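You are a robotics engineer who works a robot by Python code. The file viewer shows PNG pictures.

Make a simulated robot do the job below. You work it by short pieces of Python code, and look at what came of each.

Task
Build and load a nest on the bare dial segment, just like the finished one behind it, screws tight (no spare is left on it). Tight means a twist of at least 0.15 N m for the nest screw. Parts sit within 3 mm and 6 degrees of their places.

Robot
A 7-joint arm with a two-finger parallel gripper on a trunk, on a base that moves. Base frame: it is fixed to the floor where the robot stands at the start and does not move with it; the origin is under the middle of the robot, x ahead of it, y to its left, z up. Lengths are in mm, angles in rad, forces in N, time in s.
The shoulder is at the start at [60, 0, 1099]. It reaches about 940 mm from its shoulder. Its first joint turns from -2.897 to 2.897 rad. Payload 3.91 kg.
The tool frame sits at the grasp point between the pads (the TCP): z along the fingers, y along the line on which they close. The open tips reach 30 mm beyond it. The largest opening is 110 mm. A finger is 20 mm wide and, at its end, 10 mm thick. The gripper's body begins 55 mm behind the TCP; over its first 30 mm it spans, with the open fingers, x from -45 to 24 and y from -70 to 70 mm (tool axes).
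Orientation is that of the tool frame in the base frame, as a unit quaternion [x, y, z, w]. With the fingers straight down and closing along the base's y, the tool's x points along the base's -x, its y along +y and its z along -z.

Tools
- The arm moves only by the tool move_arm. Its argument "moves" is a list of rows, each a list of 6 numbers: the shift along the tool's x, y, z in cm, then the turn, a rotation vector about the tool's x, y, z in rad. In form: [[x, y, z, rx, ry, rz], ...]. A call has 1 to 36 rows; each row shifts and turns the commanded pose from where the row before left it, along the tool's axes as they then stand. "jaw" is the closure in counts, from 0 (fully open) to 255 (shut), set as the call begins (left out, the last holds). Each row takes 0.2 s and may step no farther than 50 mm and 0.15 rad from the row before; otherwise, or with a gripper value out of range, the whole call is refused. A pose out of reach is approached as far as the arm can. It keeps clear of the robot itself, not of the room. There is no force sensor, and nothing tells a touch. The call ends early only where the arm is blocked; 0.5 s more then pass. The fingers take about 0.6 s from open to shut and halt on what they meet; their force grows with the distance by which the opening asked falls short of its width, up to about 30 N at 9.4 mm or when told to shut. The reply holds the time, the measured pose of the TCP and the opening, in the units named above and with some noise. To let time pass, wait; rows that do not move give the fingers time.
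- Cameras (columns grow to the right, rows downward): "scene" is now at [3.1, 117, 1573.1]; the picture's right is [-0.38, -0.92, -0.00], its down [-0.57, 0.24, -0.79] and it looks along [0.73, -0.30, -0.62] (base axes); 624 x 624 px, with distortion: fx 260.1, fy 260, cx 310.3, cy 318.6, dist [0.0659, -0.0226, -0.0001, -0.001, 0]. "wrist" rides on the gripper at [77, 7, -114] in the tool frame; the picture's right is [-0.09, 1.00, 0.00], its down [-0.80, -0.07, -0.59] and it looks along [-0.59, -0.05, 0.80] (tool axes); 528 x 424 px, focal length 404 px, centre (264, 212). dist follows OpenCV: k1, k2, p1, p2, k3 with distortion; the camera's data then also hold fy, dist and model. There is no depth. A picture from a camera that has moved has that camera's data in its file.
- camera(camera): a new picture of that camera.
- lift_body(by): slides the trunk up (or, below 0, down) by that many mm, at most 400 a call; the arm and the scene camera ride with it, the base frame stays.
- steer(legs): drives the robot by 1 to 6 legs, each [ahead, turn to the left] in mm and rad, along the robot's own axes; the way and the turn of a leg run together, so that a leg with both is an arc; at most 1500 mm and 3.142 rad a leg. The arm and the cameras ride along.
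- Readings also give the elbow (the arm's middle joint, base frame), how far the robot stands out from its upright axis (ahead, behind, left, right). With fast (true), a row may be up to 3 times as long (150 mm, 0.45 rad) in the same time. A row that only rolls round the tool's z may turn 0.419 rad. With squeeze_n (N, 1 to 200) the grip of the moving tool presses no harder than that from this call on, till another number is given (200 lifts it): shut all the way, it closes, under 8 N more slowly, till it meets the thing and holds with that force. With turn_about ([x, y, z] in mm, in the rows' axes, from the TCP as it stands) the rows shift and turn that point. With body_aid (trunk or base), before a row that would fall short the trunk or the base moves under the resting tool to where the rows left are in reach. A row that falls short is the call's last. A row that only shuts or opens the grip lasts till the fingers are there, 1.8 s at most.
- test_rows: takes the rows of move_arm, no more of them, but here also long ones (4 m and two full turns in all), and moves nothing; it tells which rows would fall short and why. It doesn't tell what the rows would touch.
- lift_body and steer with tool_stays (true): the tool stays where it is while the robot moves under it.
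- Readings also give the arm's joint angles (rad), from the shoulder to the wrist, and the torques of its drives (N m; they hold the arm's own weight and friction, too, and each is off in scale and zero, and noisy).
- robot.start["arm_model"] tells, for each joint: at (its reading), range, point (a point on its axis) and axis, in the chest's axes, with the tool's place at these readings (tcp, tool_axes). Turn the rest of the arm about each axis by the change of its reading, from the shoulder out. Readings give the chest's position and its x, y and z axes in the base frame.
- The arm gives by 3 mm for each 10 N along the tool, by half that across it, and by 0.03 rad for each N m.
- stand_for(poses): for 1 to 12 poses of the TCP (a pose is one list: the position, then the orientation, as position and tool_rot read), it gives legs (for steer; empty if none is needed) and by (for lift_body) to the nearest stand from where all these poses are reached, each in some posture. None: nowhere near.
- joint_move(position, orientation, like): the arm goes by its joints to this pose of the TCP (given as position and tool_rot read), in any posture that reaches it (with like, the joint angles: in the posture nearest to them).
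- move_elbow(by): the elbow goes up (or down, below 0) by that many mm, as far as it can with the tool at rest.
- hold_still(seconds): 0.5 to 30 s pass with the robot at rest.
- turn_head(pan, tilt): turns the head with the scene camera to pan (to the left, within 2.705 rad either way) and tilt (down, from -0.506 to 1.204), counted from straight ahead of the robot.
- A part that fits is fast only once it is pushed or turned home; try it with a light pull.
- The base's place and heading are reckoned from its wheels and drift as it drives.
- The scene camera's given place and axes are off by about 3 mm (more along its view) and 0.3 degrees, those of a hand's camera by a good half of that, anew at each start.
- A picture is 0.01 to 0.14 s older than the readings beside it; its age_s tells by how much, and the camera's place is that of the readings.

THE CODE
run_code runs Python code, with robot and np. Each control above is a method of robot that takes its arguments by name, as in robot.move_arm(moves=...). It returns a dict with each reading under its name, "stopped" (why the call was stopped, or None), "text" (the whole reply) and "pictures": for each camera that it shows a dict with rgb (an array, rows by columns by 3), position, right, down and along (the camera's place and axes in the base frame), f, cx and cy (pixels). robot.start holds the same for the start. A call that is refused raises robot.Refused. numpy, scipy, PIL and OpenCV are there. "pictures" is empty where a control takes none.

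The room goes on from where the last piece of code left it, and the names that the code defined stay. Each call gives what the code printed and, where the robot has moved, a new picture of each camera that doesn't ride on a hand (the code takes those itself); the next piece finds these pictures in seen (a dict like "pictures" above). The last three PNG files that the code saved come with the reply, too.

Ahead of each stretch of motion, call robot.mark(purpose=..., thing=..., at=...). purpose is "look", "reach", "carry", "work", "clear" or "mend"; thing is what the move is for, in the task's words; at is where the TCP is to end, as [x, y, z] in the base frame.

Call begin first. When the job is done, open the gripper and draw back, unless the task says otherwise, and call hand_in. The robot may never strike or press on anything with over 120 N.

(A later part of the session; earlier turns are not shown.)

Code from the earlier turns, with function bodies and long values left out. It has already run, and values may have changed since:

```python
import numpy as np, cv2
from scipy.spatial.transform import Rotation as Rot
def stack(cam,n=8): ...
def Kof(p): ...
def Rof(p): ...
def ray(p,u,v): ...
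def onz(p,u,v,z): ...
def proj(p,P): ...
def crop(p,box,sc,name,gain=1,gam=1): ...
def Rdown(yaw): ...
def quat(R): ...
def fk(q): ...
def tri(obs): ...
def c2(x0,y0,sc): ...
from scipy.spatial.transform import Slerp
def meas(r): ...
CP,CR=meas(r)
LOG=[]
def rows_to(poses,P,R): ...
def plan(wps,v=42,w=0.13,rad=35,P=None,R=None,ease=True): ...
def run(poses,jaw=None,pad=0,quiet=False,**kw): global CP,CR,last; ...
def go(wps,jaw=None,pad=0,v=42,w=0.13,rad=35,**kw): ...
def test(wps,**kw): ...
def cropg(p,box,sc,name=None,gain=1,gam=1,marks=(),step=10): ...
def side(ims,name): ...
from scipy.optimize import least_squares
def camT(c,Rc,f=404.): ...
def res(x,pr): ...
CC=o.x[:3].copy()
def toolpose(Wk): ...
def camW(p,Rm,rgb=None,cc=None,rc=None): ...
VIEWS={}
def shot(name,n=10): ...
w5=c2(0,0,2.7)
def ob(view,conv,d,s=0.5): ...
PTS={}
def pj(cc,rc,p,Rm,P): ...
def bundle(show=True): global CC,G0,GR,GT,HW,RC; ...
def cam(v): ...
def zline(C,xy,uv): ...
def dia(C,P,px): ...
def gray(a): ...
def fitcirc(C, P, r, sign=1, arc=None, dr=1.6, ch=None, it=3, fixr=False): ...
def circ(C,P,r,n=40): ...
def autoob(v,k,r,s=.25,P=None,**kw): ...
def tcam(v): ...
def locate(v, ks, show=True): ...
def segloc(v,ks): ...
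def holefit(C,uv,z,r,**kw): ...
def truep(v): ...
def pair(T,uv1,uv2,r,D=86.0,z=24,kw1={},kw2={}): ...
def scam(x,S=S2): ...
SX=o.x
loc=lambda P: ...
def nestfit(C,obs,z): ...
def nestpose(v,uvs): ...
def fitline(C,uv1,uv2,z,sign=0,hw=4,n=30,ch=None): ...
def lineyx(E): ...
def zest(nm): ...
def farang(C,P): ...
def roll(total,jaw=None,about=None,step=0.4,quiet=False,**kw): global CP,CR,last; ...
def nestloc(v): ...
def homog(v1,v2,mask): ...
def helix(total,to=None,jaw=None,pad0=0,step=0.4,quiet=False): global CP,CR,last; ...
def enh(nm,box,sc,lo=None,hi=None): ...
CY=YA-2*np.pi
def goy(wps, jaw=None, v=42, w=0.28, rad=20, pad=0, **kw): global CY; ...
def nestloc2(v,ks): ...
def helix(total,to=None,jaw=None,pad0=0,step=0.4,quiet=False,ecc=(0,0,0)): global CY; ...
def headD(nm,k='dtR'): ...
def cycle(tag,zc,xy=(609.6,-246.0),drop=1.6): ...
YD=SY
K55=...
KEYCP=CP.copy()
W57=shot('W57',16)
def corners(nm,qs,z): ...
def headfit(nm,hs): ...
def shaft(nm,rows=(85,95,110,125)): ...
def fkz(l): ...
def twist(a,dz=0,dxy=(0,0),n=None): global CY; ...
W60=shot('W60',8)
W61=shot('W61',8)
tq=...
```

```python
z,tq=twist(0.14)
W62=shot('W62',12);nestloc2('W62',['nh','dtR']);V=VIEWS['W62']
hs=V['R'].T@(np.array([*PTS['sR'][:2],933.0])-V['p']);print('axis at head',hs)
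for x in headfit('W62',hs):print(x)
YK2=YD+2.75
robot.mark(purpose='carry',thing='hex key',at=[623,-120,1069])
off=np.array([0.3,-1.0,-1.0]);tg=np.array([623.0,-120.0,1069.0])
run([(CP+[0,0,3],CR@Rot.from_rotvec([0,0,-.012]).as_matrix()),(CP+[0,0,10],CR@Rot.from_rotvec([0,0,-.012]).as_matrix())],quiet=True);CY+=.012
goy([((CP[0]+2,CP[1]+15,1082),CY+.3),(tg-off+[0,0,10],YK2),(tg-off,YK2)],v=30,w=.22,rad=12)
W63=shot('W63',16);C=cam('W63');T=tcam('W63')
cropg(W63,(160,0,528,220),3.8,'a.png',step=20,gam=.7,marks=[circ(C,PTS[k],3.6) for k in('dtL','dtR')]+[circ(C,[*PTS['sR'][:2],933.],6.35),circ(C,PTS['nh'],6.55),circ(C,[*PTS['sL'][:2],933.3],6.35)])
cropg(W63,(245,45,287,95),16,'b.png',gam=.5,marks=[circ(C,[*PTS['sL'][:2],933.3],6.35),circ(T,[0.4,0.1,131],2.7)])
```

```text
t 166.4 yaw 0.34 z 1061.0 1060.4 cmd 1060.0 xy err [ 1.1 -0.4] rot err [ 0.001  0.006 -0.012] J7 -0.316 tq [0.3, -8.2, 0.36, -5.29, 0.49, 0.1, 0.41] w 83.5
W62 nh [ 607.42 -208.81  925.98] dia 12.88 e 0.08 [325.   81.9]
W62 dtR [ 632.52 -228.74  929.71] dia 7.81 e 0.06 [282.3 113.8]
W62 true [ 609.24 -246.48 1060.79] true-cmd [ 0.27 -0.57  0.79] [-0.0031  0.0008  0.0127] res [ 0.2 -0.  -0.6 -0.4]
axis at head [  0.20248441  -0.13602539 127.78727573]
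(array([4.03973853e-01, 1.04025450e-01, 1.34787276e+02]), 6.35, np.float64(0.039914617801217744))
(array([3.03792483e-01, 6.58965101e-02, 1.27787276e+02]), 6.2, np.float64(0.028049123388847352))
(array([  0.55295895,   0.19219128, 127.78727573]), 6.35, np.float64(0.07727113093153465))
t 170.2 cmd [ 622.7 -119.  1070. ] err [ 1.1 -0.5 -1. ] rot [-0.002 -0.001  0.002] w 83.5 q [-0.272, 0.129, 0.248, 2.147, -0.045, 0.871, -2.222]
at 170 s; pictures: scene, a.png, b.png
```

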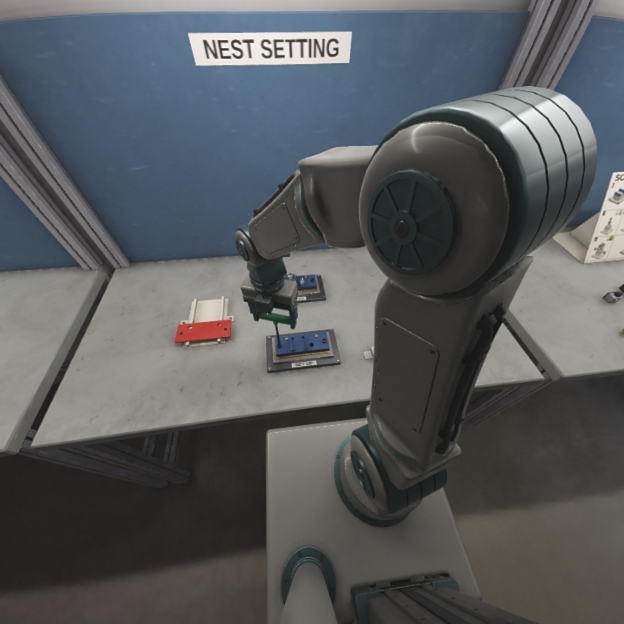

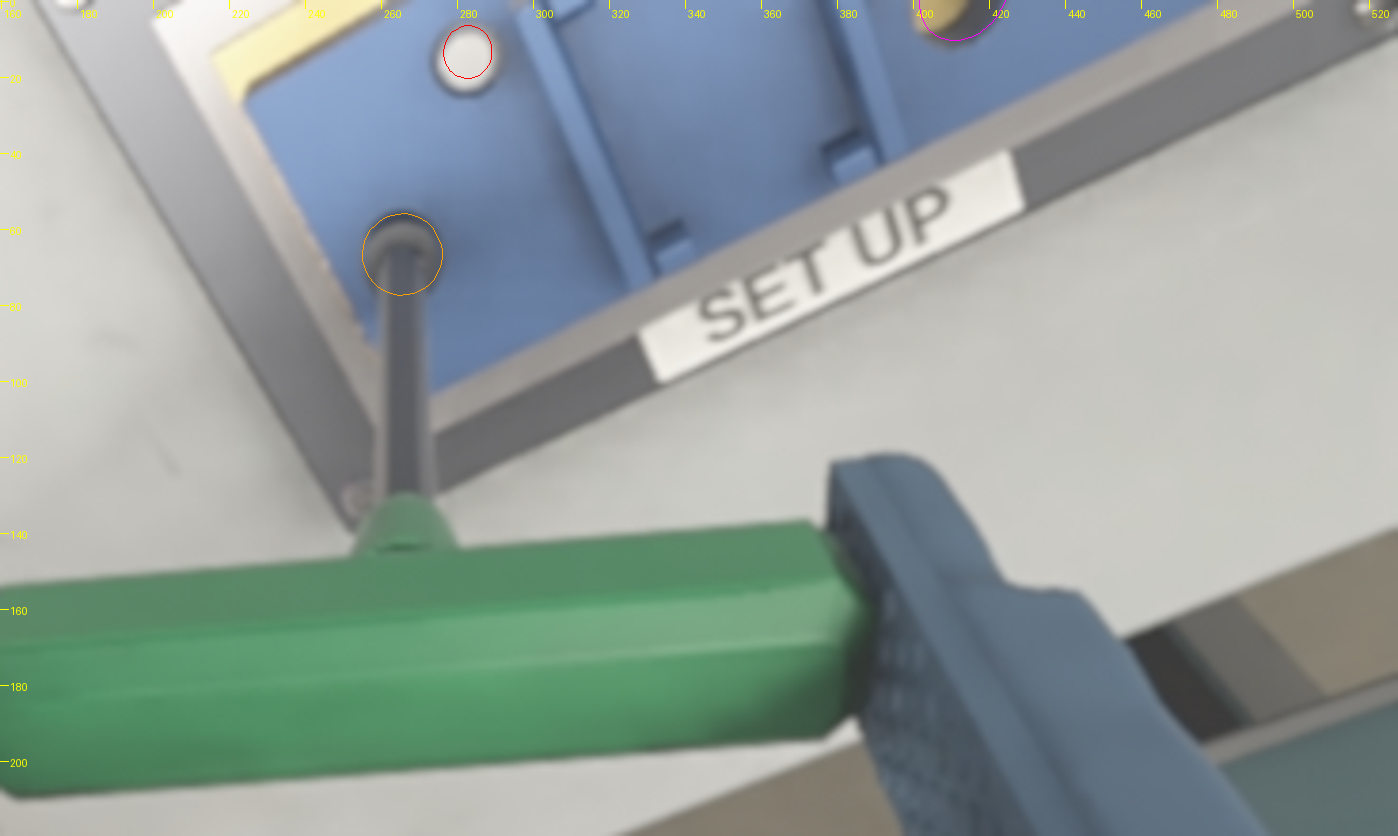

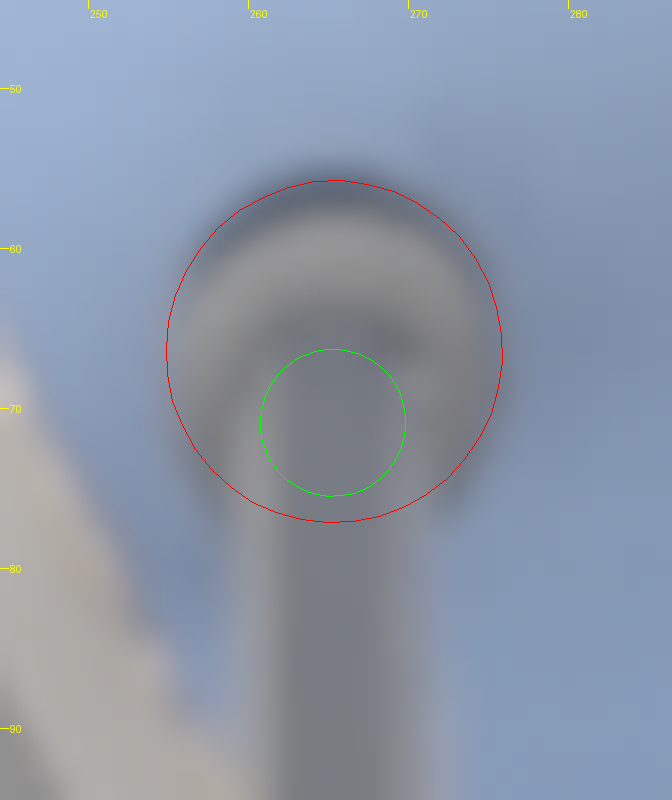

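```python
nestloc2('W63',['dtL']);V=VIEWS['W63']
hs=V['R'].T@(np.array([*PTS['sL'][:2],933.4])-V['p']);print('axis at head',hs)
hf=headfit('W63',hs)
for x in hf:print(x)
hc=np.mean([x[0][:2] for x in hf],0);sh=hc-[0.45,0.15];print(sh)
robot.mark(purpose='work',thing='first screw, with the hex key',at=[623,-120,1061])
assert np.abs(sh).max()<2
P0=CP+CR@[sh[0],sh[1],0];dz=CP[2]-1063.2
run([(P0+[0,0,-z],CR) for z in(0.5,2.5,4.8,dz)])
W64=shot('W64',8);nestloc2('W64',['dtL']);V=VIEWS['W64'];print(last['joint torques'],LOG[-2][2]['joint torques'],fkz(last))
hs=V['R'].T@(np.array([*PTS['sL'][:2],933.4])-V['p']);print('axis at head',hs)
for x in headfit('W64',hs):print(x)
cropg(W64,(245,45,287,95),16,'b.png',gam=.5,marks=[circ(T,[0.4,0.1,131],2.7)])
```

```text
W63 dtL [ 640.57 -143.37  929.69] dia 7.84 e 0.07 [282.4  15.5]
W63 true [ 622.74 -119.85 1069.71] true-cmd [ 0.04 -0.85 -0.29] [-0.0002 -0.0009  0.0003] res [ 0.1 -0.5]
axis at head [1.85308163e-01 4.79610697e-02 1.36306861e+02]
(array([-9.44303992e-02,  1.50938107e-01,  1.43306861e+02]), 6.35, np.float64(0.042721337465831226))
(array([7.05840608e-02, 3.20753262e-01, 1.36306861e+02]), 6.2, np.float64(0.0270664430083737))
(array([1.15604626e-02, 1.16576851e-01, 1.36306861e+02]), 6.35, np.float64(0.09388407459464179))
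[-0.45409529  0.04608941]
t 171.3 cmd [ 622.3 -118.8 1063.2] err [ 0.2 -0.9 -1. ] rot [-0.001  0.002  0.   ] w 83.5 q [-0.272, 0.141, 0.248, 2.155, -0.047, 0.853, -2.217]  
W64 dtL [ 639.61 -144.03  929.69] dia 7.8 e 0.06 [282.3  16.1]
W64 true [ 621.92 -119.61 1062.7 ] true-cmd [-0.36 -0.79 -0.5 ] [-0.0004  0.0015  0.    ] res [-0.4 -0.7]
[0.25, -10.74, 1.24, -6.64, -0.17, -0.03, 0.05] [0.33, -11.54, 0.78, -5.93, 0.08, 0.06, 0.07] 1062.6077886631067
axis at head [  1.30086032  -0.30494593 129.29974263]
(array([9.32815435e-01, 6.21176923e-02, 1.36299743e+02]), 6.35, np.float64(0.03820113222921222))
(array([  1.08421299,   0.20495515, 129.29974263]), 6.2, np.float64(0.029549369343010667))
(array([1.01097437e+00, 1.66145876e-02, 1.29299743e+02]), 6.35, np.float64(0.07887053914154762))
at 171 s; pictures: scene, b.png
```

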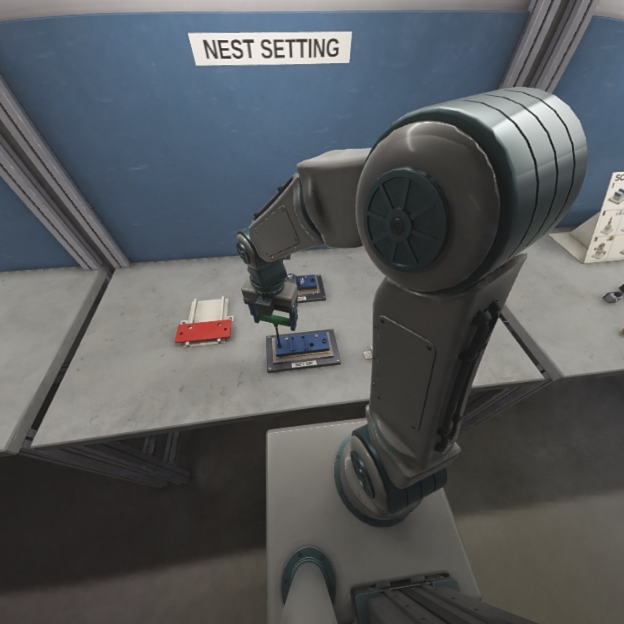

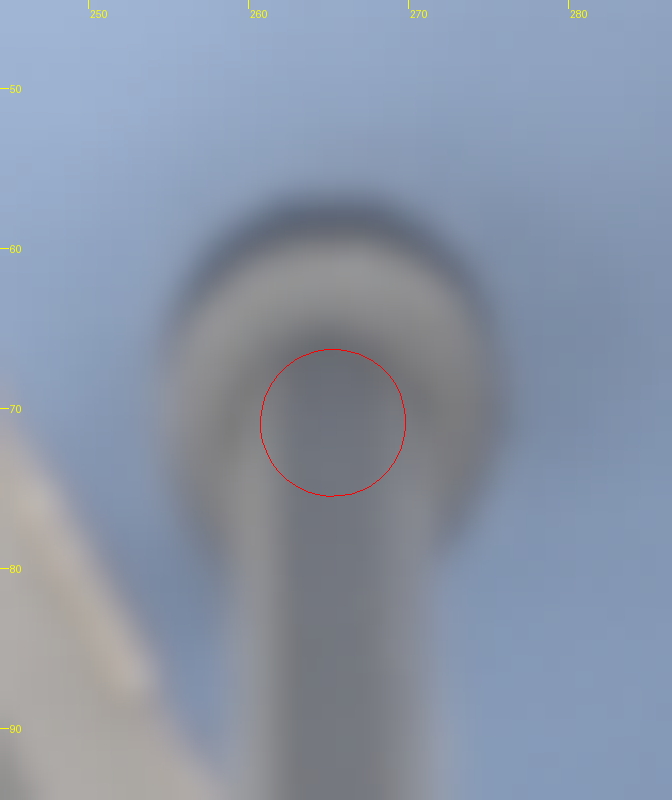

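```python
run([(CP+[0.4,-0.1,-1.8],CR),(CP+[0.7,-0.2,-3.4],CR)]);print(fkz(last),last['joint torques'])
tq=0
for i in range(10):
    z,tq=twist(0.28 if tq<.2 else 0.2,dz=-0.03)
    if tq>.37:break
W65=shot('W65',8);cropg(W65,(60,0,460,220),3.5,'a.png',step=20,gam=.7)
```

```text
t 172.0 cmd [ 623.  -119.  1059.8] err [0.4 0.4 0.4] rot [-0.001  0.002  0.   ] w 83.5 q [-0.346, 0.143, 0.166, 2.154, -0.031, 0.85, -2.234]  
1061.320460646666 [0.48, -9.37, 0.05, -5.2, -0.25, -0.31, 0.03]
t 172.7 yaw 2.36 z 1060.2 1061.1 cmd 1059.8 xy err [0.4 0.3] rot err [-0.003 -0.001 -0.006] J7 -1.967 tq [0.77, -9.23, -0.27, -5.69, -0.1, -0.51, 0.17] w 83.5
t 173.7 yaw 2.08 z 1060.2 1061.6 cmd 1059.7 xy err [0.6 0.4] rot err [-0.004  0.    -0.01 ] J7 -1.695 tq [0.18, -9.9, 0.14, -5.69, -0.1, -0.67, 0.22] w 83.5
t 174.4 yaw 1.88 z 1060.2 1060.9 cmd 1059.7 xy err [0.5 0.3] rot err [-0.003 -0.    -0.01 ] J7 -1.496 tq [0.43, -9.38, 0.17, -4.96, 0.08, -0.24, 0.29] w 83.5
t 175.2 yaw 1.68 z 1060.2 1061.4 cmd 1059.7 xy err [0.6 0.6] rot err [-0.003 -0.    -0.014] J7 -1.302 tq [0.62, -8.93, 0.17, -5.38, 0.28, -0.32, 0.3] w 83.5
t 175.9 yaw 1.48 z 1061.8 1061.1 cmd 1059.6 xy err [ 0.9 -0.3] rot err [-0.004  0.004 -0.014] J7 -1.105 tq [0.15, -9.74, 0.24, -4.67, 0.21, -0.24, 0.28] w 83.5
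t 176.6 yaw 1.28 z 1061.8 1061.3 cmd 1059.6 xy err [ 0.6 -0.3] rot err [ 0.001  0.006 -0.017] J7 -0.908 tq [-0.27, -9.85, 0.4, -4.49, 0.34, -0.25, 0.4] w 83.5
at 177 s; pictures: scene, a.png
```

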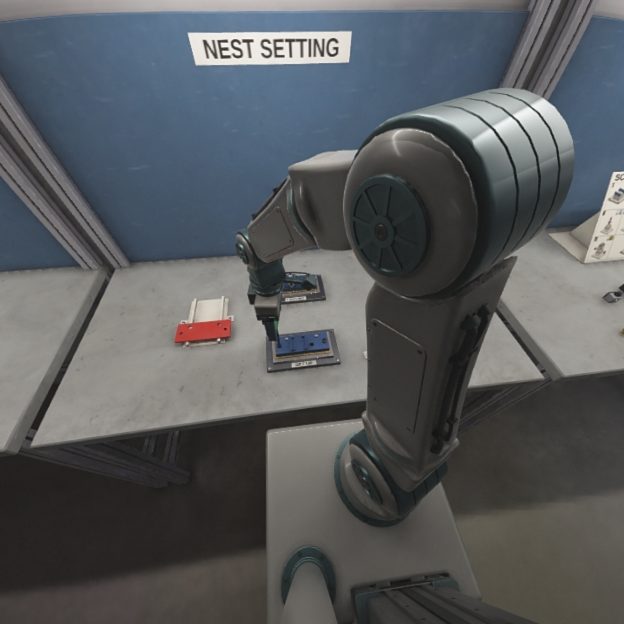

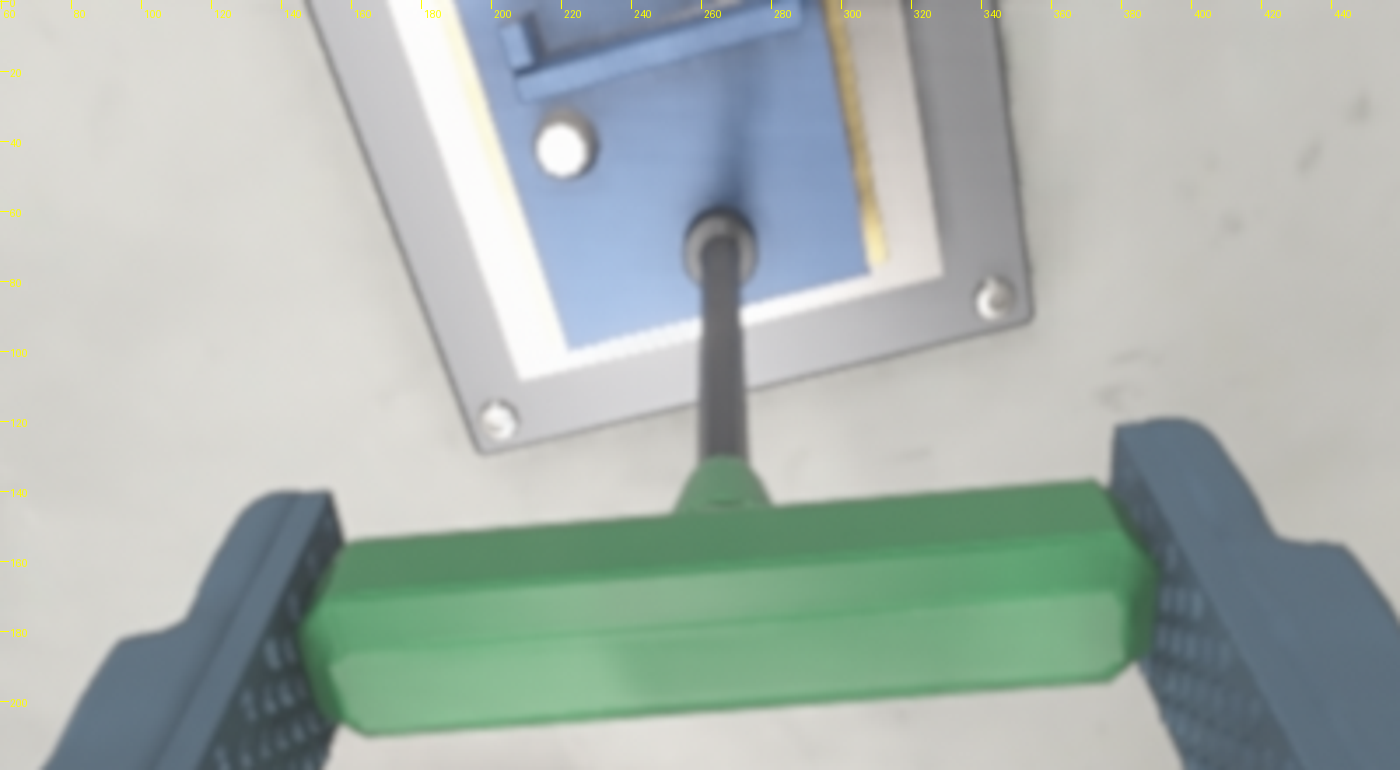

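```python
robot.mark(purpose='carry',thing='hex key back to its holder',at=[789,-565,1063])
Rb=CR@Rot.from_rotvec([0,0,-.012]).as_matrix()
run([(CP+[0,0,3],Rb),(CP+[0,0,11],Rb)],quiet=True);CY+=.012
goy([((CP[0]+4,CP[1]-12,1086),CY-.05),((KEYCP[0],KEYCP[1],1082),YD),((KEYCP[0],KEYCP[1],1061.5),YD)],v=38,w=.14,rad=14)
W66=shot('W66',16);T=tcam('W66');zz=(truep('W66')[2]+fkz(last))/2-925.6;print(zz)
h=fitcirc(T,[0.4,0.2,zz],3.6,arc=(0,1.5),dr=1.6);print(h)
q66=None
side([cropg(W57,(245,45,287,145),9,gam=.8),cropg(W66,(245,45,287,145),9,gam=.8,marks=[circ(T,h[0],h[1]),circ(T,[0.4,0.1,131],2.7)])],'b.png')
```

```text
t 180.7 cmd [ 788.5 -564.3 1061.5] err [ 0.6 -0.1  1. ] rot [-0.004  0.002 -0.002] w 0.1 q [0.168, 0.7, -0.401, 1.318, 0.269, 1.176, -0.6]  
136.41142768678048
(array([  0.15728423,   0.57976279, 136.41142769]), np.float64(3.349630518171761), np.float64(0.0020237357301225354))
at 181 s; pictures: scene, b.png
```

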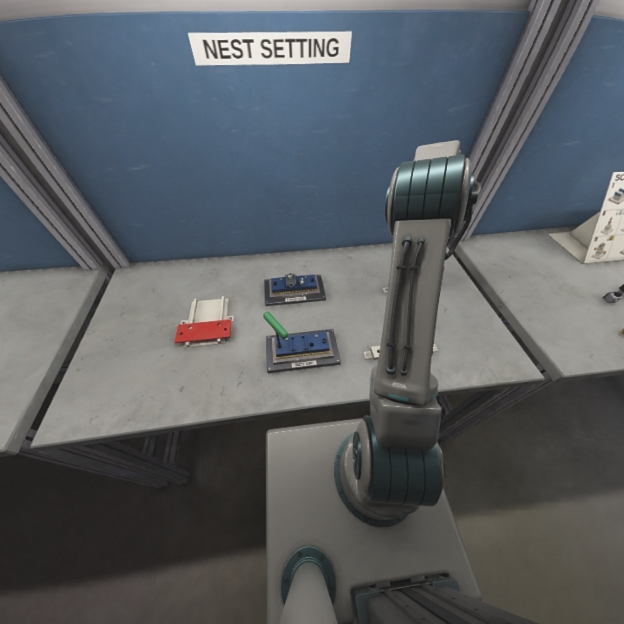

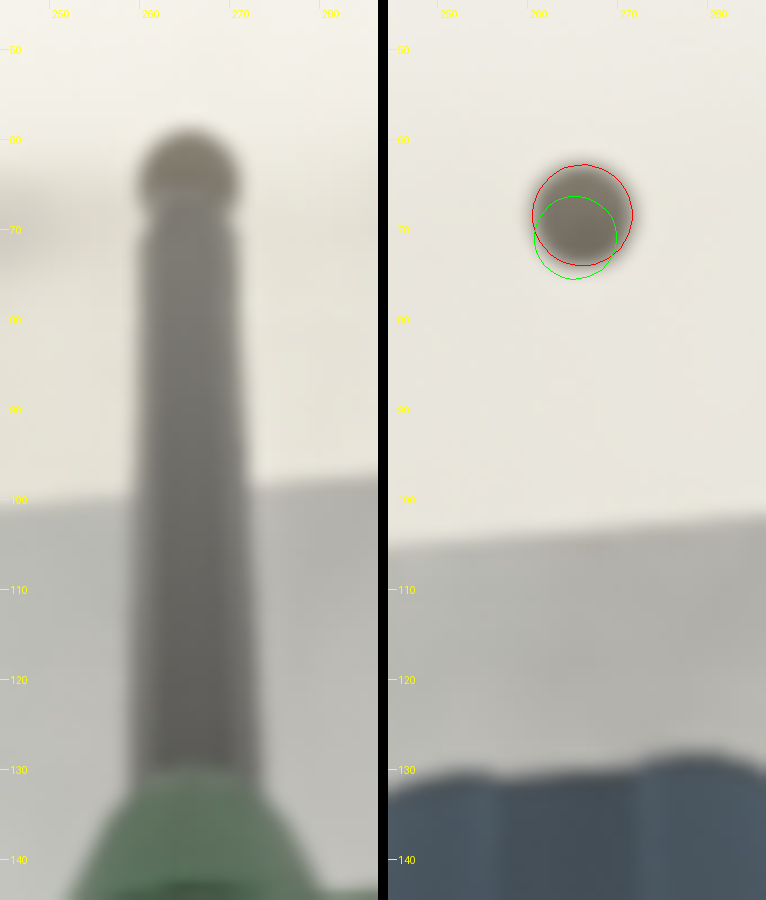

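```python
S6=stack('scene',24);C6=scam(SX,S6)
for cp,cr,l in LOG[-4:]:print(cp.round(1),l['time'],l['position'],l['width'],l['joint torques'])
A0=np.array([623,-120,930.]);Hc=np.array([623,-120,1049.]);d=Rdown(1.28)[:,1]*42
cropg(S6,(250,300,320,370),16,'a.png',gain=1.2,marks=[proj(C6,[A0,Hc]),proj(C6,[Hc-d,Hc+d])])
```

```text
[ 623.4 -118.9 1059.6] 175.9 [624.3, -119.2, 1061.8] 83.5 [0.15, -9.74, 0.24, -4.67, 0.21, -0.24, 0.28]
[ 623.5 -118.9 1059.6] 176.6 [624.1, -119.2, 1061.8] 83.5 [-0.27, -9.85, 0.4, -4.49, 0.34, -0.25, 0.4]
[ 623.5 -118.9 1070.6] 177.2 [624.3, -119.2, 1061.8] 83.5 [0.52, -19.96, 0.88, -13.34, 0.43, 0.31, 0.32]
[ 788.5 -564.3 1061.5] 180.7 [789.1, -564.4, 1062.5] 0.1 [-0.28, -22.24, -1.93, -6.77, 0.03, 0.0, 0.03]
at 181 s; pictures: a.png
```

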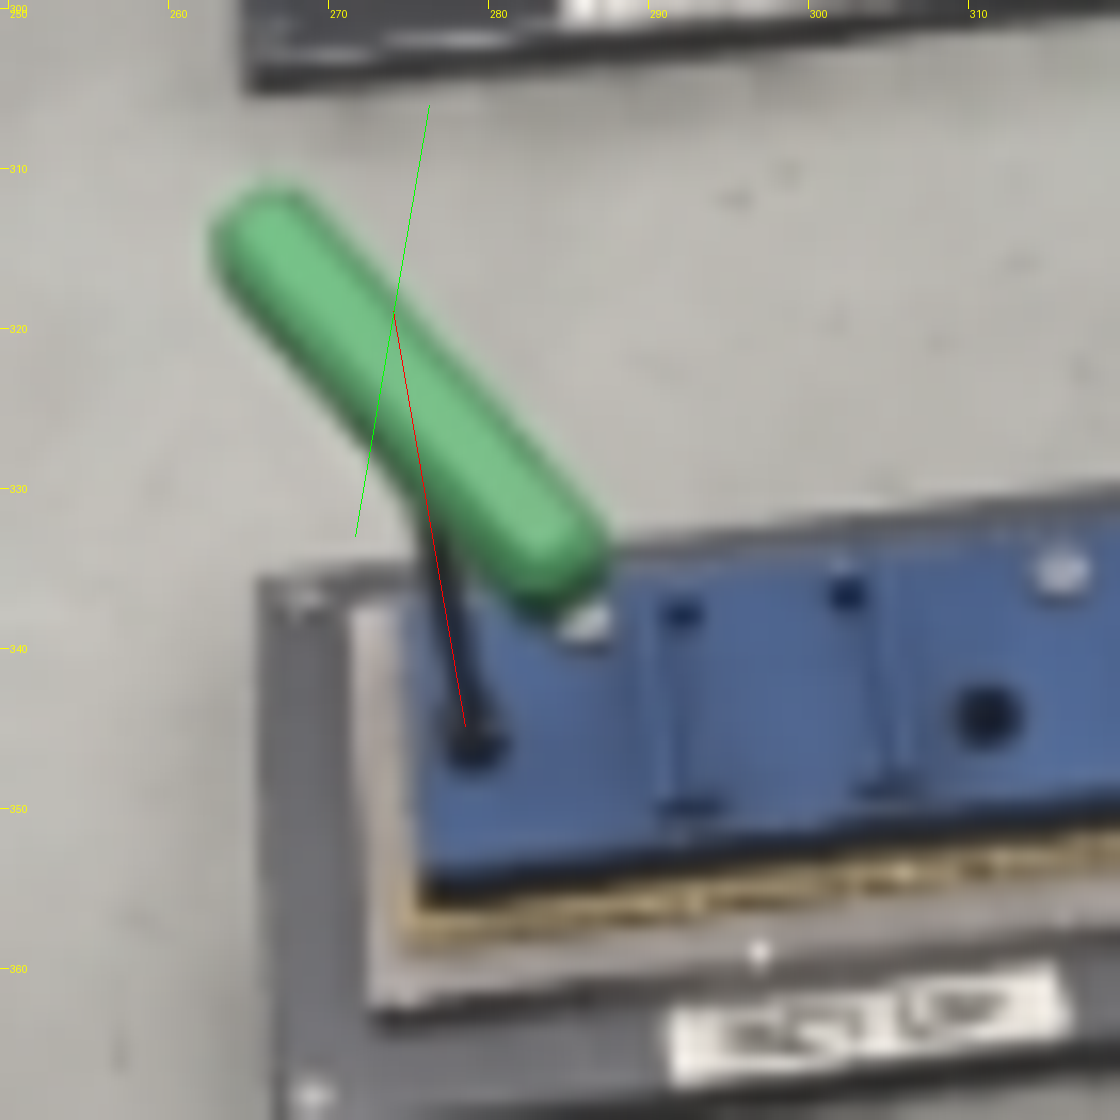

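```python
for z in(1047,1050):
    e1,e2=onz(C6,265.3,313.6,z),onz(C6,284.8,335.6,z);d=e1-e2;print(e1.round(1),e2.round(1),(e1+e2).round(1)/2,np.linalg.norm(d),np.arctan2(-d[0],d[1]))
HY=np.arctan2(-d[0],d[1])+np.pi;hc=(e1+e2)/2;print(HY)
robot.mark(purpose='mend',thing='hex key',at=[float(hc[0]),float(hc[1]),1108])
goy([((760,-500,1100),YD+.3),((hc[0],hc[1]+1,1112),HY)],jaw=0,v=40,w=.2,rad=30)
W67=shot('W67',12);C=cam('W67')
cropg(W67,(0,0,528,280),2.7,'a.png',step=20,gam=.7,marks=[circ(C,PTS[k],3.6) for k in('dtL','dtR')]+[circ(C,[*PTS['sL'][:2],933.],6.35),circ(C,PTS['nh'],6.55)])
```

```text
[ 646.8 -101.3 1047. ] [ 569.5 -136.7 1047. ] [ 608.15 -119.   1047.  ] 84.9866590350185 -1.1411277809215046
[ 644.3 -101.4 1050. ] [ 567.5 -136.6 1050. ] [ 605.85 -118.95 1050.  ] 84.48451133035903 -1.1411277809215041
2.0004648726682888
t 184.0 cmd [ 605.9 -118.  1112. ] err [ 0.5 -0.4 -0.2] rot [-0.006 -0.001 -0.002] w 110.0 q [-0.351, 0.03, 0.178, 2.124, -0.012, 0.988, -1.593]
at 184 s; pictures: scene, a.png
```

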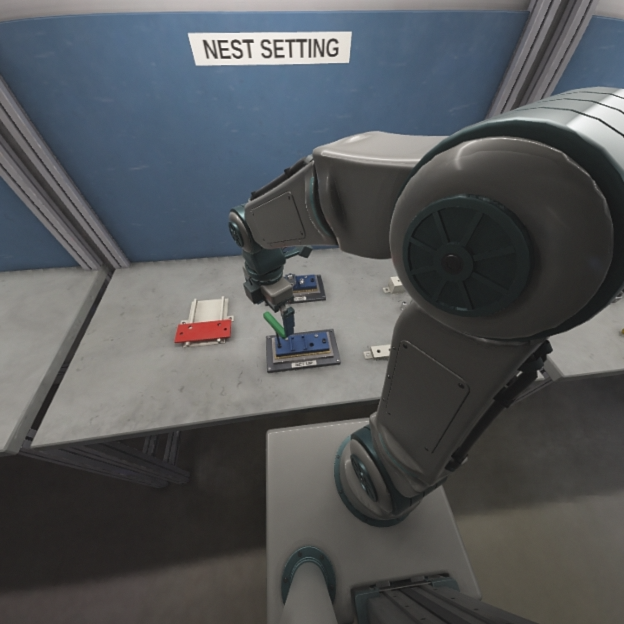

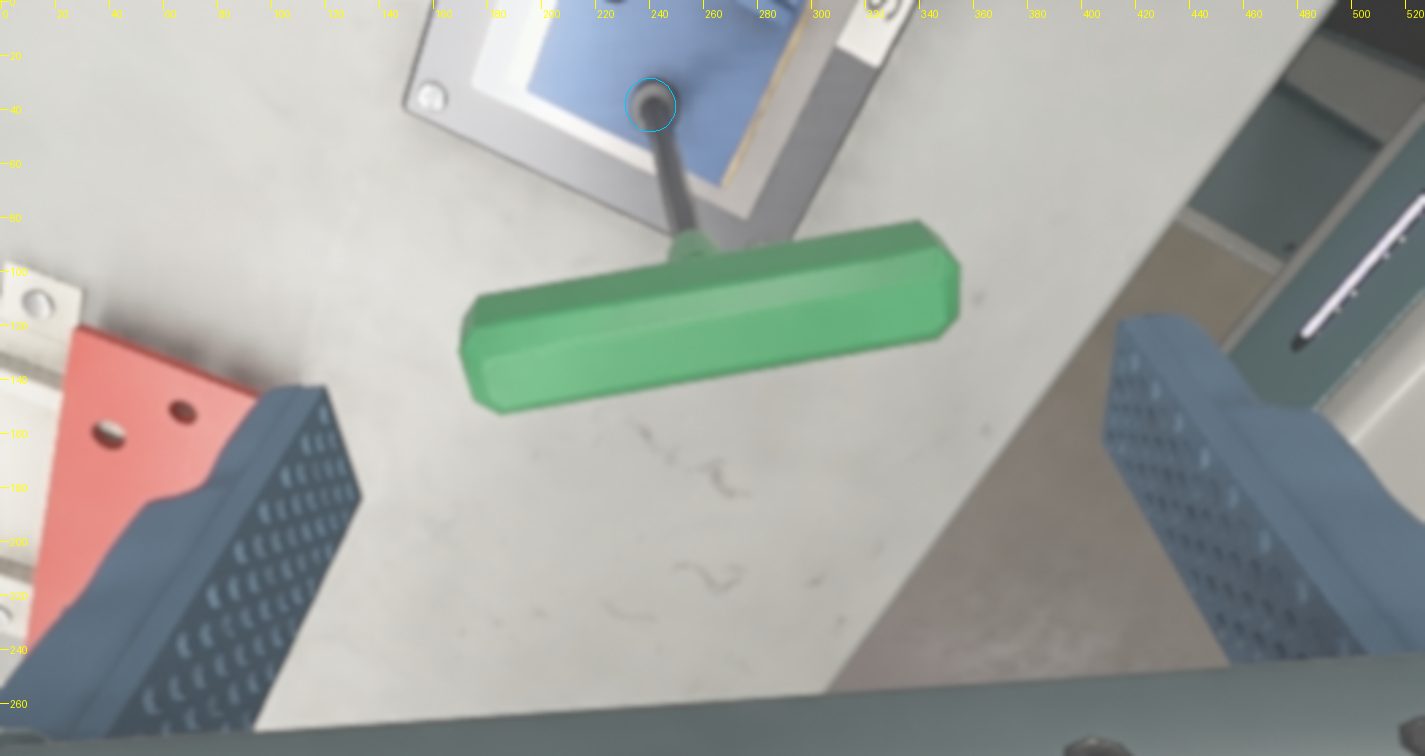

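```python
T=tcam('W55');KM={k:onz(T,*w5(*K55[k]),6.8) for k in('e1','e2','e3','e4','b1','b2')}
c0=np.mean([KM[k] for k in('e1','e2','e3','e4')],0);bx=np.mean([KM[k][0] for k in('b1','b2')])-c0[0]
for k,q in(('n1',(426,414)),('n2',(1003,367))):
    r_=ray(T,*w5(*q));KM[k]=CC+r_*((c0[0]-bx)-CC[0])/r_[0]
KM={k:v-np.array([c0[0],c0[1],130.6]) for k,v in KM.items()}
print({k:v.round(1) for k,v in KM.items()})
def keyfit(nm,pts,head=None):
    C=cam(nm);tip=np.array([623.0,-120.0,930.2])
    def f(x):
        Rk=Rot.from_rotvec(x[:3]).as_matrix()@CR
        r=[(proj(C,tip+x[3:6]+Rk@KM[k])[0]-w5(*q))/.5 for k,q in pts.items()]+[x[3:6]/[.7,.7,1.]]
        if head is not None:r.append((proj(C,tip+x[3:6]+[0,0,2.8])[0]-w5(*head))/.5)
        return np.concatenate(r)
    o=least_squares(f,np.zeros(6),x_scale=[.01]*3+[1]*3);Rk=Rot.from_rotvec(o.x[:3]).as_matrix()@CR
    print('fit',o.x.round(3),o.fun.round(1));return tip+o.x[3:6],Rk
tip,Rk=keyfit('W67',dict(e1=(460,347),e2=(474,400),e3=(961,266),e4=(960,315),b1=(501,414),b2=(936,339),n1=(477,296),n2=(920,220)),head=(651,106))
print('axis',Rk[:,2].round(3),'lean deg',np.degrees(np.arccos(-Rk[2,2])),'TCP',(tip-Rk[:,2]*130.6).round(1),'in tool',Rot.from_matrix(CR.T@Rk).as_rotvec().round(3))
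```

```text
{'e1': array([   4.6,  -42. , -123.8]), 'e2': array([  -4.5,  -42.1, -123.8]), 'e3': array([   4.7,   42. , -123.8]), 'e4': array([  -4.8,   42. , -123.8]), 'b1': array([  -8.5,  -38.4, -123.8]), 'b2': array([  -8.2,   38.6, -123.8]), 'n1': array([   8.3,  -38.2, -111.9]), 'n2': array([   8.3,   38.5, -111.8])}
fit [-0.021 -0.142  0.034 -0.107  0.196 -0.549] [-0.3  2.8 -0.8 -1.4 -0.5 -0.6 -1.   1.5 -0.3  0.1  2.  -0.6  1.2 -1.6
 -0.1 -0.3 -0.2  0.3 -0.5 -0.2  0. ]
axis [ 0.141 -0.018 -0.99 ] lean deg 8.196244328364656 TCP [ 604.4 -117.4 1058.9] in tool [ 0.12   0.078 -0.034]
at 184 s; pictures: none, as the robot has not moved
```

```python
tcp=tip-Rk[:,2]*130.6;off=truep('W67')-CP;print(off)
robot.mark(purpose='mend',thing='hex key',at=[float(x) for x in tcp])
go([(tcp-Rk[:,2]*36-off,Rk),(tcp-off,Rk)],v=20,w=.1,rad=8)
W68=shot('W68',12);T=tcam('W68')
cropg(W68,(100,30,430,230),4.3,'a.png',step=20,gam=.7,marks=[proj(T,KM[k]+[0,0,130.6]) for k in KM]+[circ(T,[0,0,127.8],6.35)])
```

```text
[-1.09725949 -0.34308033 -0.28615384]
t 185.4 cmd [ 605.5 -117.  1059.2] err [ 0.7 -1.1  0.3] rot [0.    0.002 0.001] w 110.0 q [-0.372, 0.054, 0.199, 2.279, -0.134, 0.695, -1.492]
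at 185 s; pictures: scene, a.png
```

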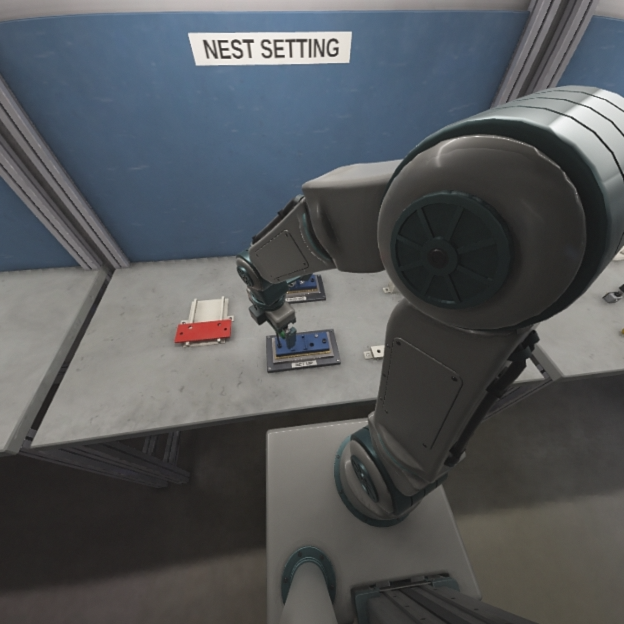

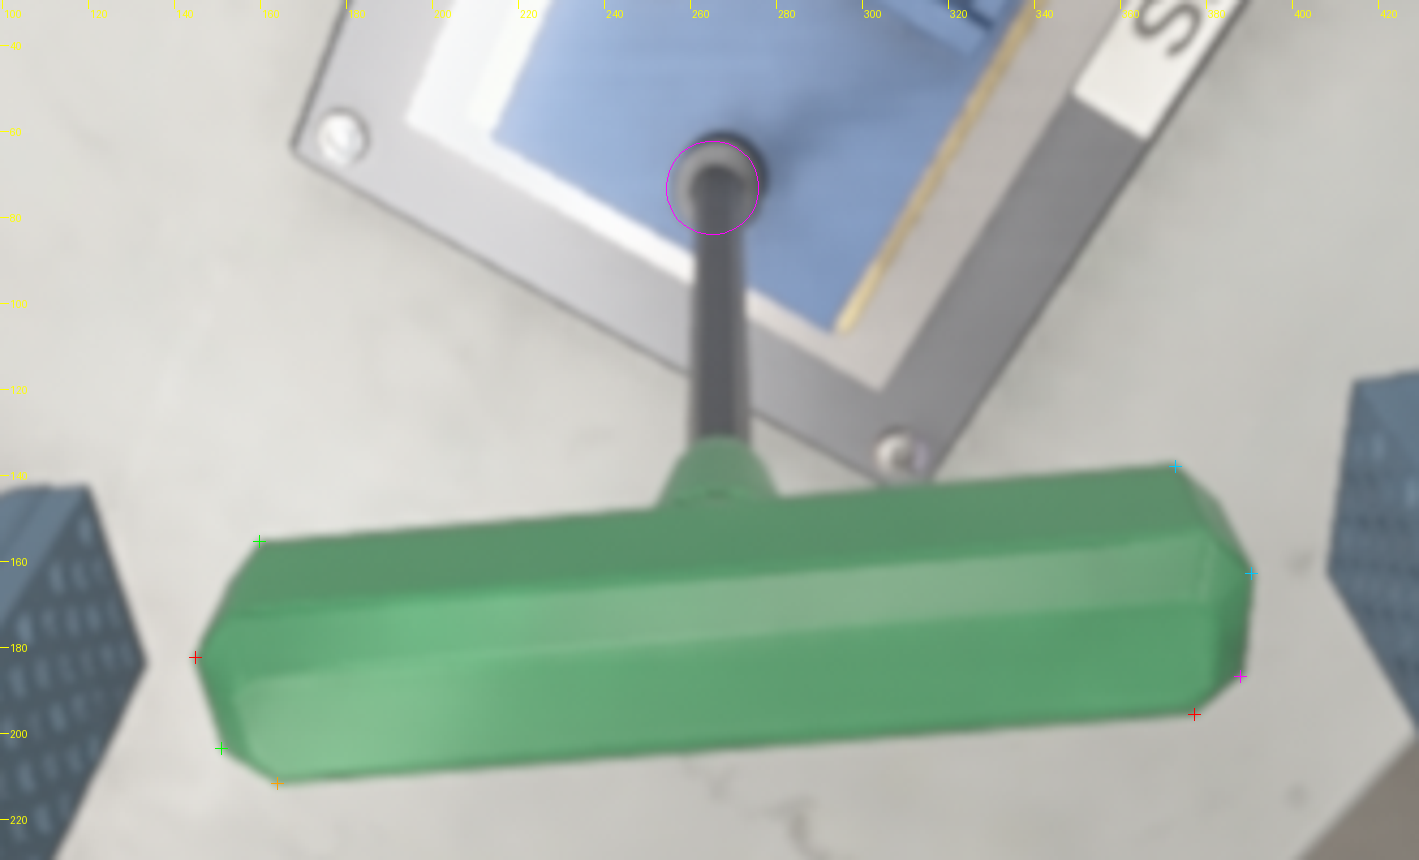

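```python
robot.mark(purpose='mend',thing='first screw, with the hex key',at=[623,-120,1061])
run([],jaw=255,pad=2)
CY=HY+0.034;Rv=Rdown(CY);tipc=CP+CR[:,2]*130.6;tipf=np.array([623.3,-119.0,1060.0-130.6]);print(tipc,tipf)
sl=Slerp([0,1],Rot.from_matrix([CR,Rv]))
run([(tipc+(tipf-tipc)*s-sl(s).as_matrix()[:,2]*130.6,sl(s).as_matrix()) for s in(.15,.4,.65,.88,1)])
print(fkz(last),last['joint torques'])
W69=shot('W69',8)
cropg(W69,(100,30,430,230),4.3,'a.png',step=20,gam=.7,marks=[proj(T,KM[k]+[0,0,130.6]) for k in KM]+[circ(T,[0,0,127.8],6.35)])
if 80<last['width']<86 and fkz(last)<1062.3:
    tq=0
    for i in range(8):
        z,tq=twist(0.28 if tq<.2 else 0.18)
        if tq>.34:break
```

```text
t 186.4 cmd [ 605.5 -117.  1059.2] err [ 0.5 -0.9  0.2] rot [-0.001 -0.001 -0.001] w 83.5 q [-0.374, 0.054, 0.199, 2.281, -0.14, 0.691, -1.485]  
[ 623.99057682 -119.46131077  929.93737204] [ 623.3 -119.   929.4]
t 187.7 cmd [ 623.3 -119.  1060. ] err [ 1.5 -1.1  1.1] rot [-0.003  0.002 -0.   ] w 83.5 q [-0.328, 0.147, 0.188, 2.155, -0.042, 0.845, -1.62]  
1059.7380652507397 [-0.13, -10.83, 1.28, -5.83, 0.11, 0.26, 0.08]
t 188.5 yaw 1.75 z 1061.1 1059.5 cmd 1060.0 xy err [ 1.2 -0.9] rot err [ 0.001  0.007 -0.006] J7 -1.342 tq [0.2, -10.47, 0.59, -5.03, 0.45, -0.1, 0.32] w 83.5
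t 189.2 yaw 1.57 z 1061.1 1060.1 cmd 1060.0 xy err [ 1.1 -1.2] rot err [ 0.004  0.007 -0.013] J7 -1.176 tq [0.15, -10.04, 0.31, -5.11, 0.32, 0.01, 0.37] w 83.5
at 189 s; pictures: scene, a.png
```

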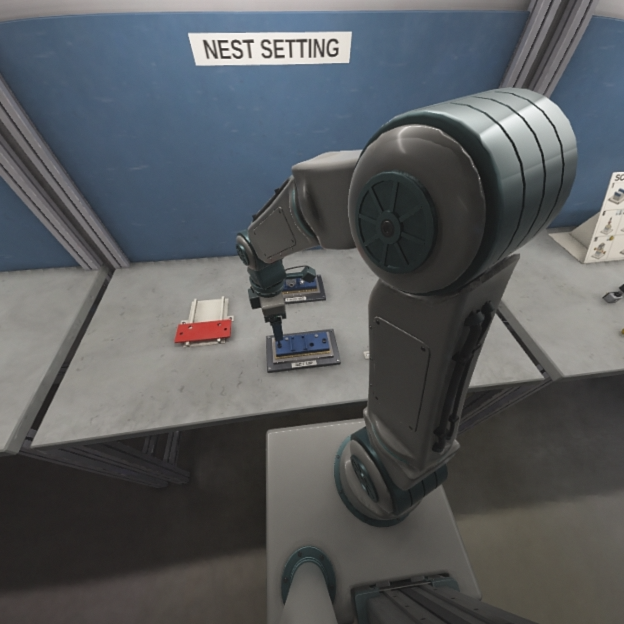

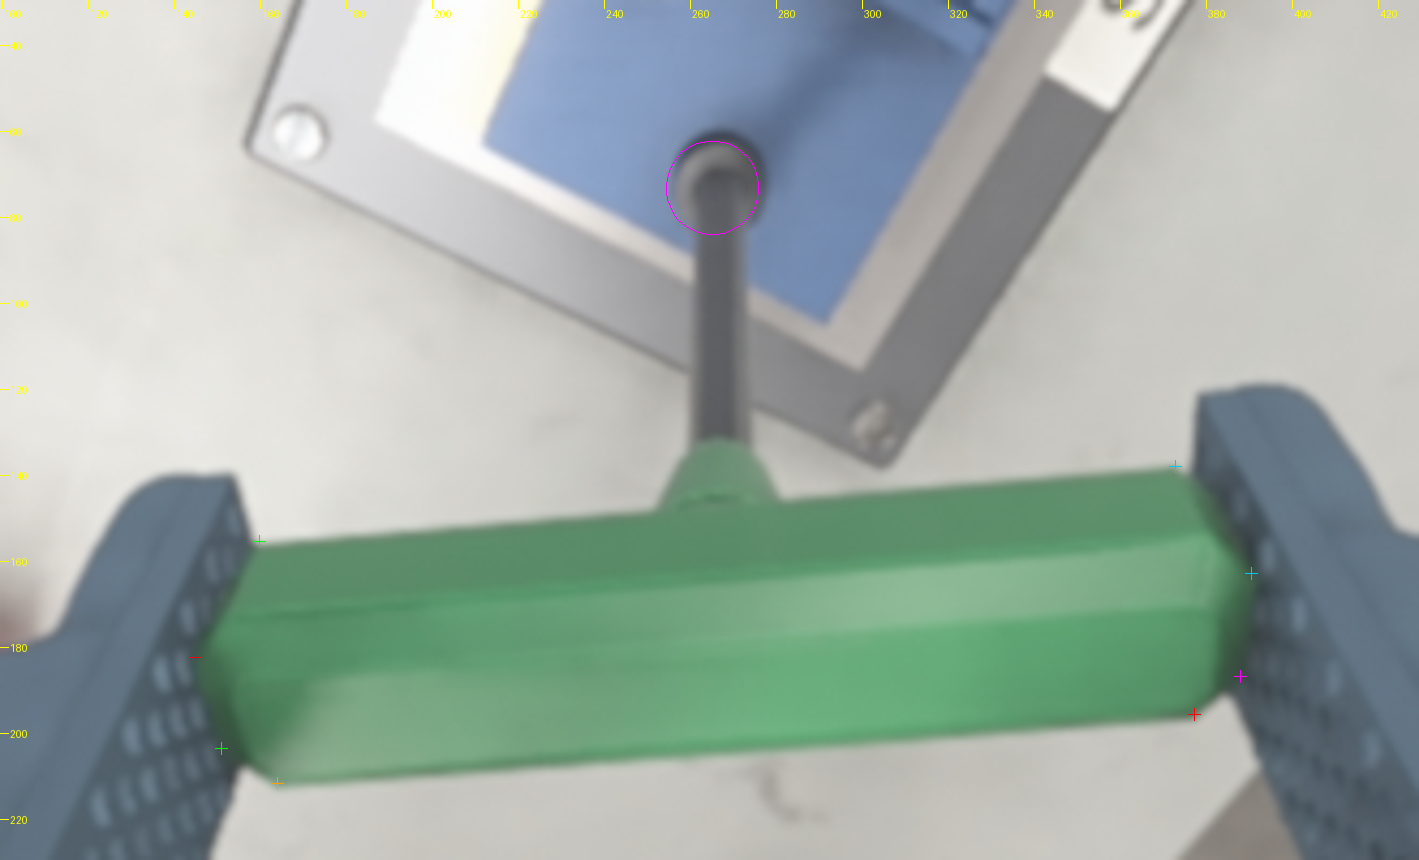

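```python
z,tq=twist(0.16)
robot.mark(purpose='carry',thing='hex key back to its holder',at=[789,-565,1062])
z,tq=twist(-0.06,dz=1.0)
if abs(tq)<.15:
    run([(CP+[0,0,3],CR),(CP+[0,0,6],CR)]);print(fkz(last),last['joint torques'])
W70=shot('W70',8)
cropg(W70,(100,30,430,230),4.3,'a.png',step=20,gam=.7,marks=[proj(T,KM[k]+[0,0,130.6]) for k in KM]+[circ(T,[0,0,127.8],6.35)])
```

```text
t 190.1 yaw 1.41 z 1061.1 1060.0 cmd 1060.0 xy err [ 1.1 -1.5] rot err [ 0.002  0.007 -0.011] J7 -1.021 tq [0.32, -10.7, 0.47, -6.31, 0.44, 0.16, 0.45] w 83.5
t 190.8 yaw 1.47 z 1061.2 1060.1 cmd 1061.0 xy err [ 1.3 -1.5] rot err [ 0.     0.006 -0.002] J7 -1.068 tq [0.46, -10.63, 1.04, -6.1, 0.01, 0.08, 0.02] w 83.5
t 191.6 cmd [ 623.5 -119.  1067. ] err [ 1.8 -0.6  0.6] rot [-0.006  0.     0.002] w 83.5 q [-0.374, 0.136, 0.138, 2.147, -0.031, 0.862, -1.072]  
1065.7569610247062 [0.42, -11.4, 1.04, -5.97, 0.15, 0.09, -0.05]
at 192 s; pictures: scene, a.png
```

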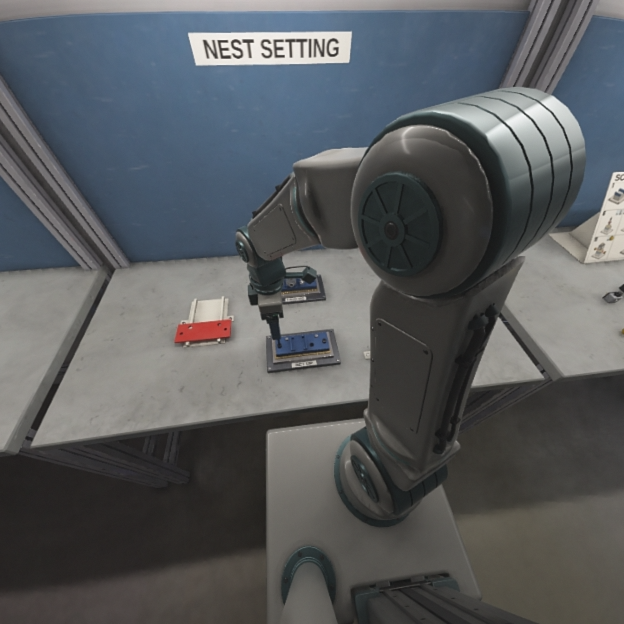

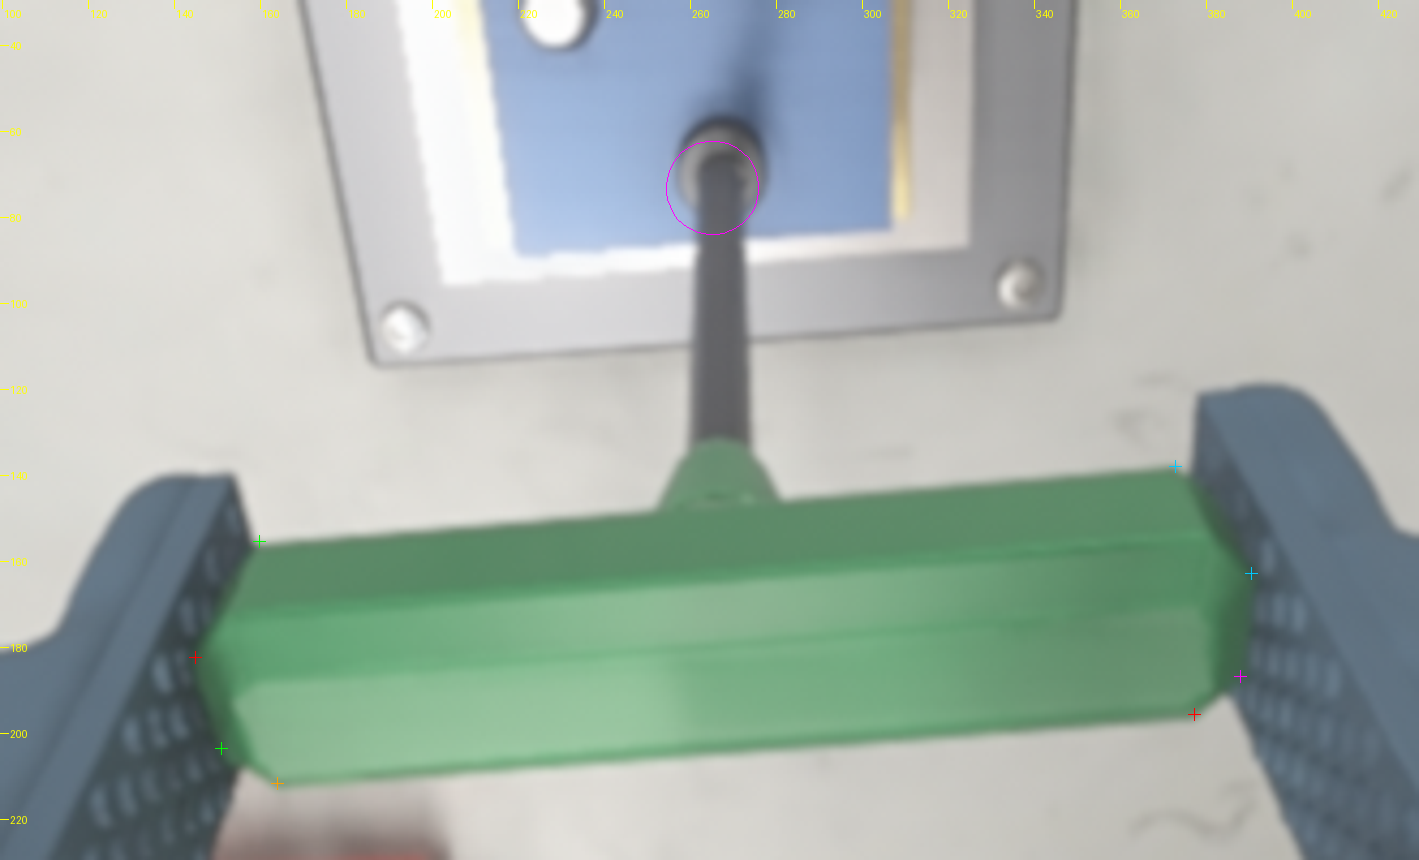

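```python
goy([((CP[0]+2,CP[1]-6,1086),CY-.02),((KEYCP[0],KEYCP[1],1082),YD),((KEYCP[0],KEYCP[1],1061.0),YD)],v=38,w=.14,rad=14)
W71=shot('W71',16);T=tcam('W71');zz=(truep('W71')[2]+fkz(last))/2-925.6;print(zz)
h=fitcirc(T,[0.4,0.2,zz],3.42,arc=(0,1.4),dr=1.6,fixr=True);print(h)
g=gray(W71['rgb'])
for v_ in(76,85,95,110,125):
    s=g[v_,252:280];bg=(s[:3].mean()+s[-3:].mean())/2;wv=np.clip((bg-s)/(bg-s[12:16].mean()),0,1);uc=252+(wv*np.arange(28)).sum()/wv.sum()
    r_=ray(T,uc,v_);P=CC+r_*(0.3-CC[0])/r_[0];print(v_,uc.round(2),P.round(2))
side([cropg(W57,(245,50,287,90),16,gam=.8),cropg(W71,(245,50,287,90),16,gam=.8,marks=[circ(T,h[0],h[1]),circ(T,[0.4,0.1,131],2.7)])],'b.png')
```

```text
t 195.1 cmd [ 788.5 -564.3 1061. ] err [1.2 1.  1.4] rot [-0.    -0.002 -0.002] w 83.5 q [0.185, 0.696, -0.368, 1.318, 0.251, 1.171, -0.588]  
136.08336055288135
(array([  1.8183165 ,  -0.4040365 , 136.08336055]), 3.42, np.float64(0.035423976156769094))
76 266.0 [  0.3    0.44 121.95]
85 266.7 [  0.3    0.73 106.71]
95 266.81 [ 0.3   0.67 91.63]
110 267.05 [ 0.3   0.63 71.88]
125 267.05 [ 0.3   0.5  54.95]
at 195 s; pictures: scene, b.png
```

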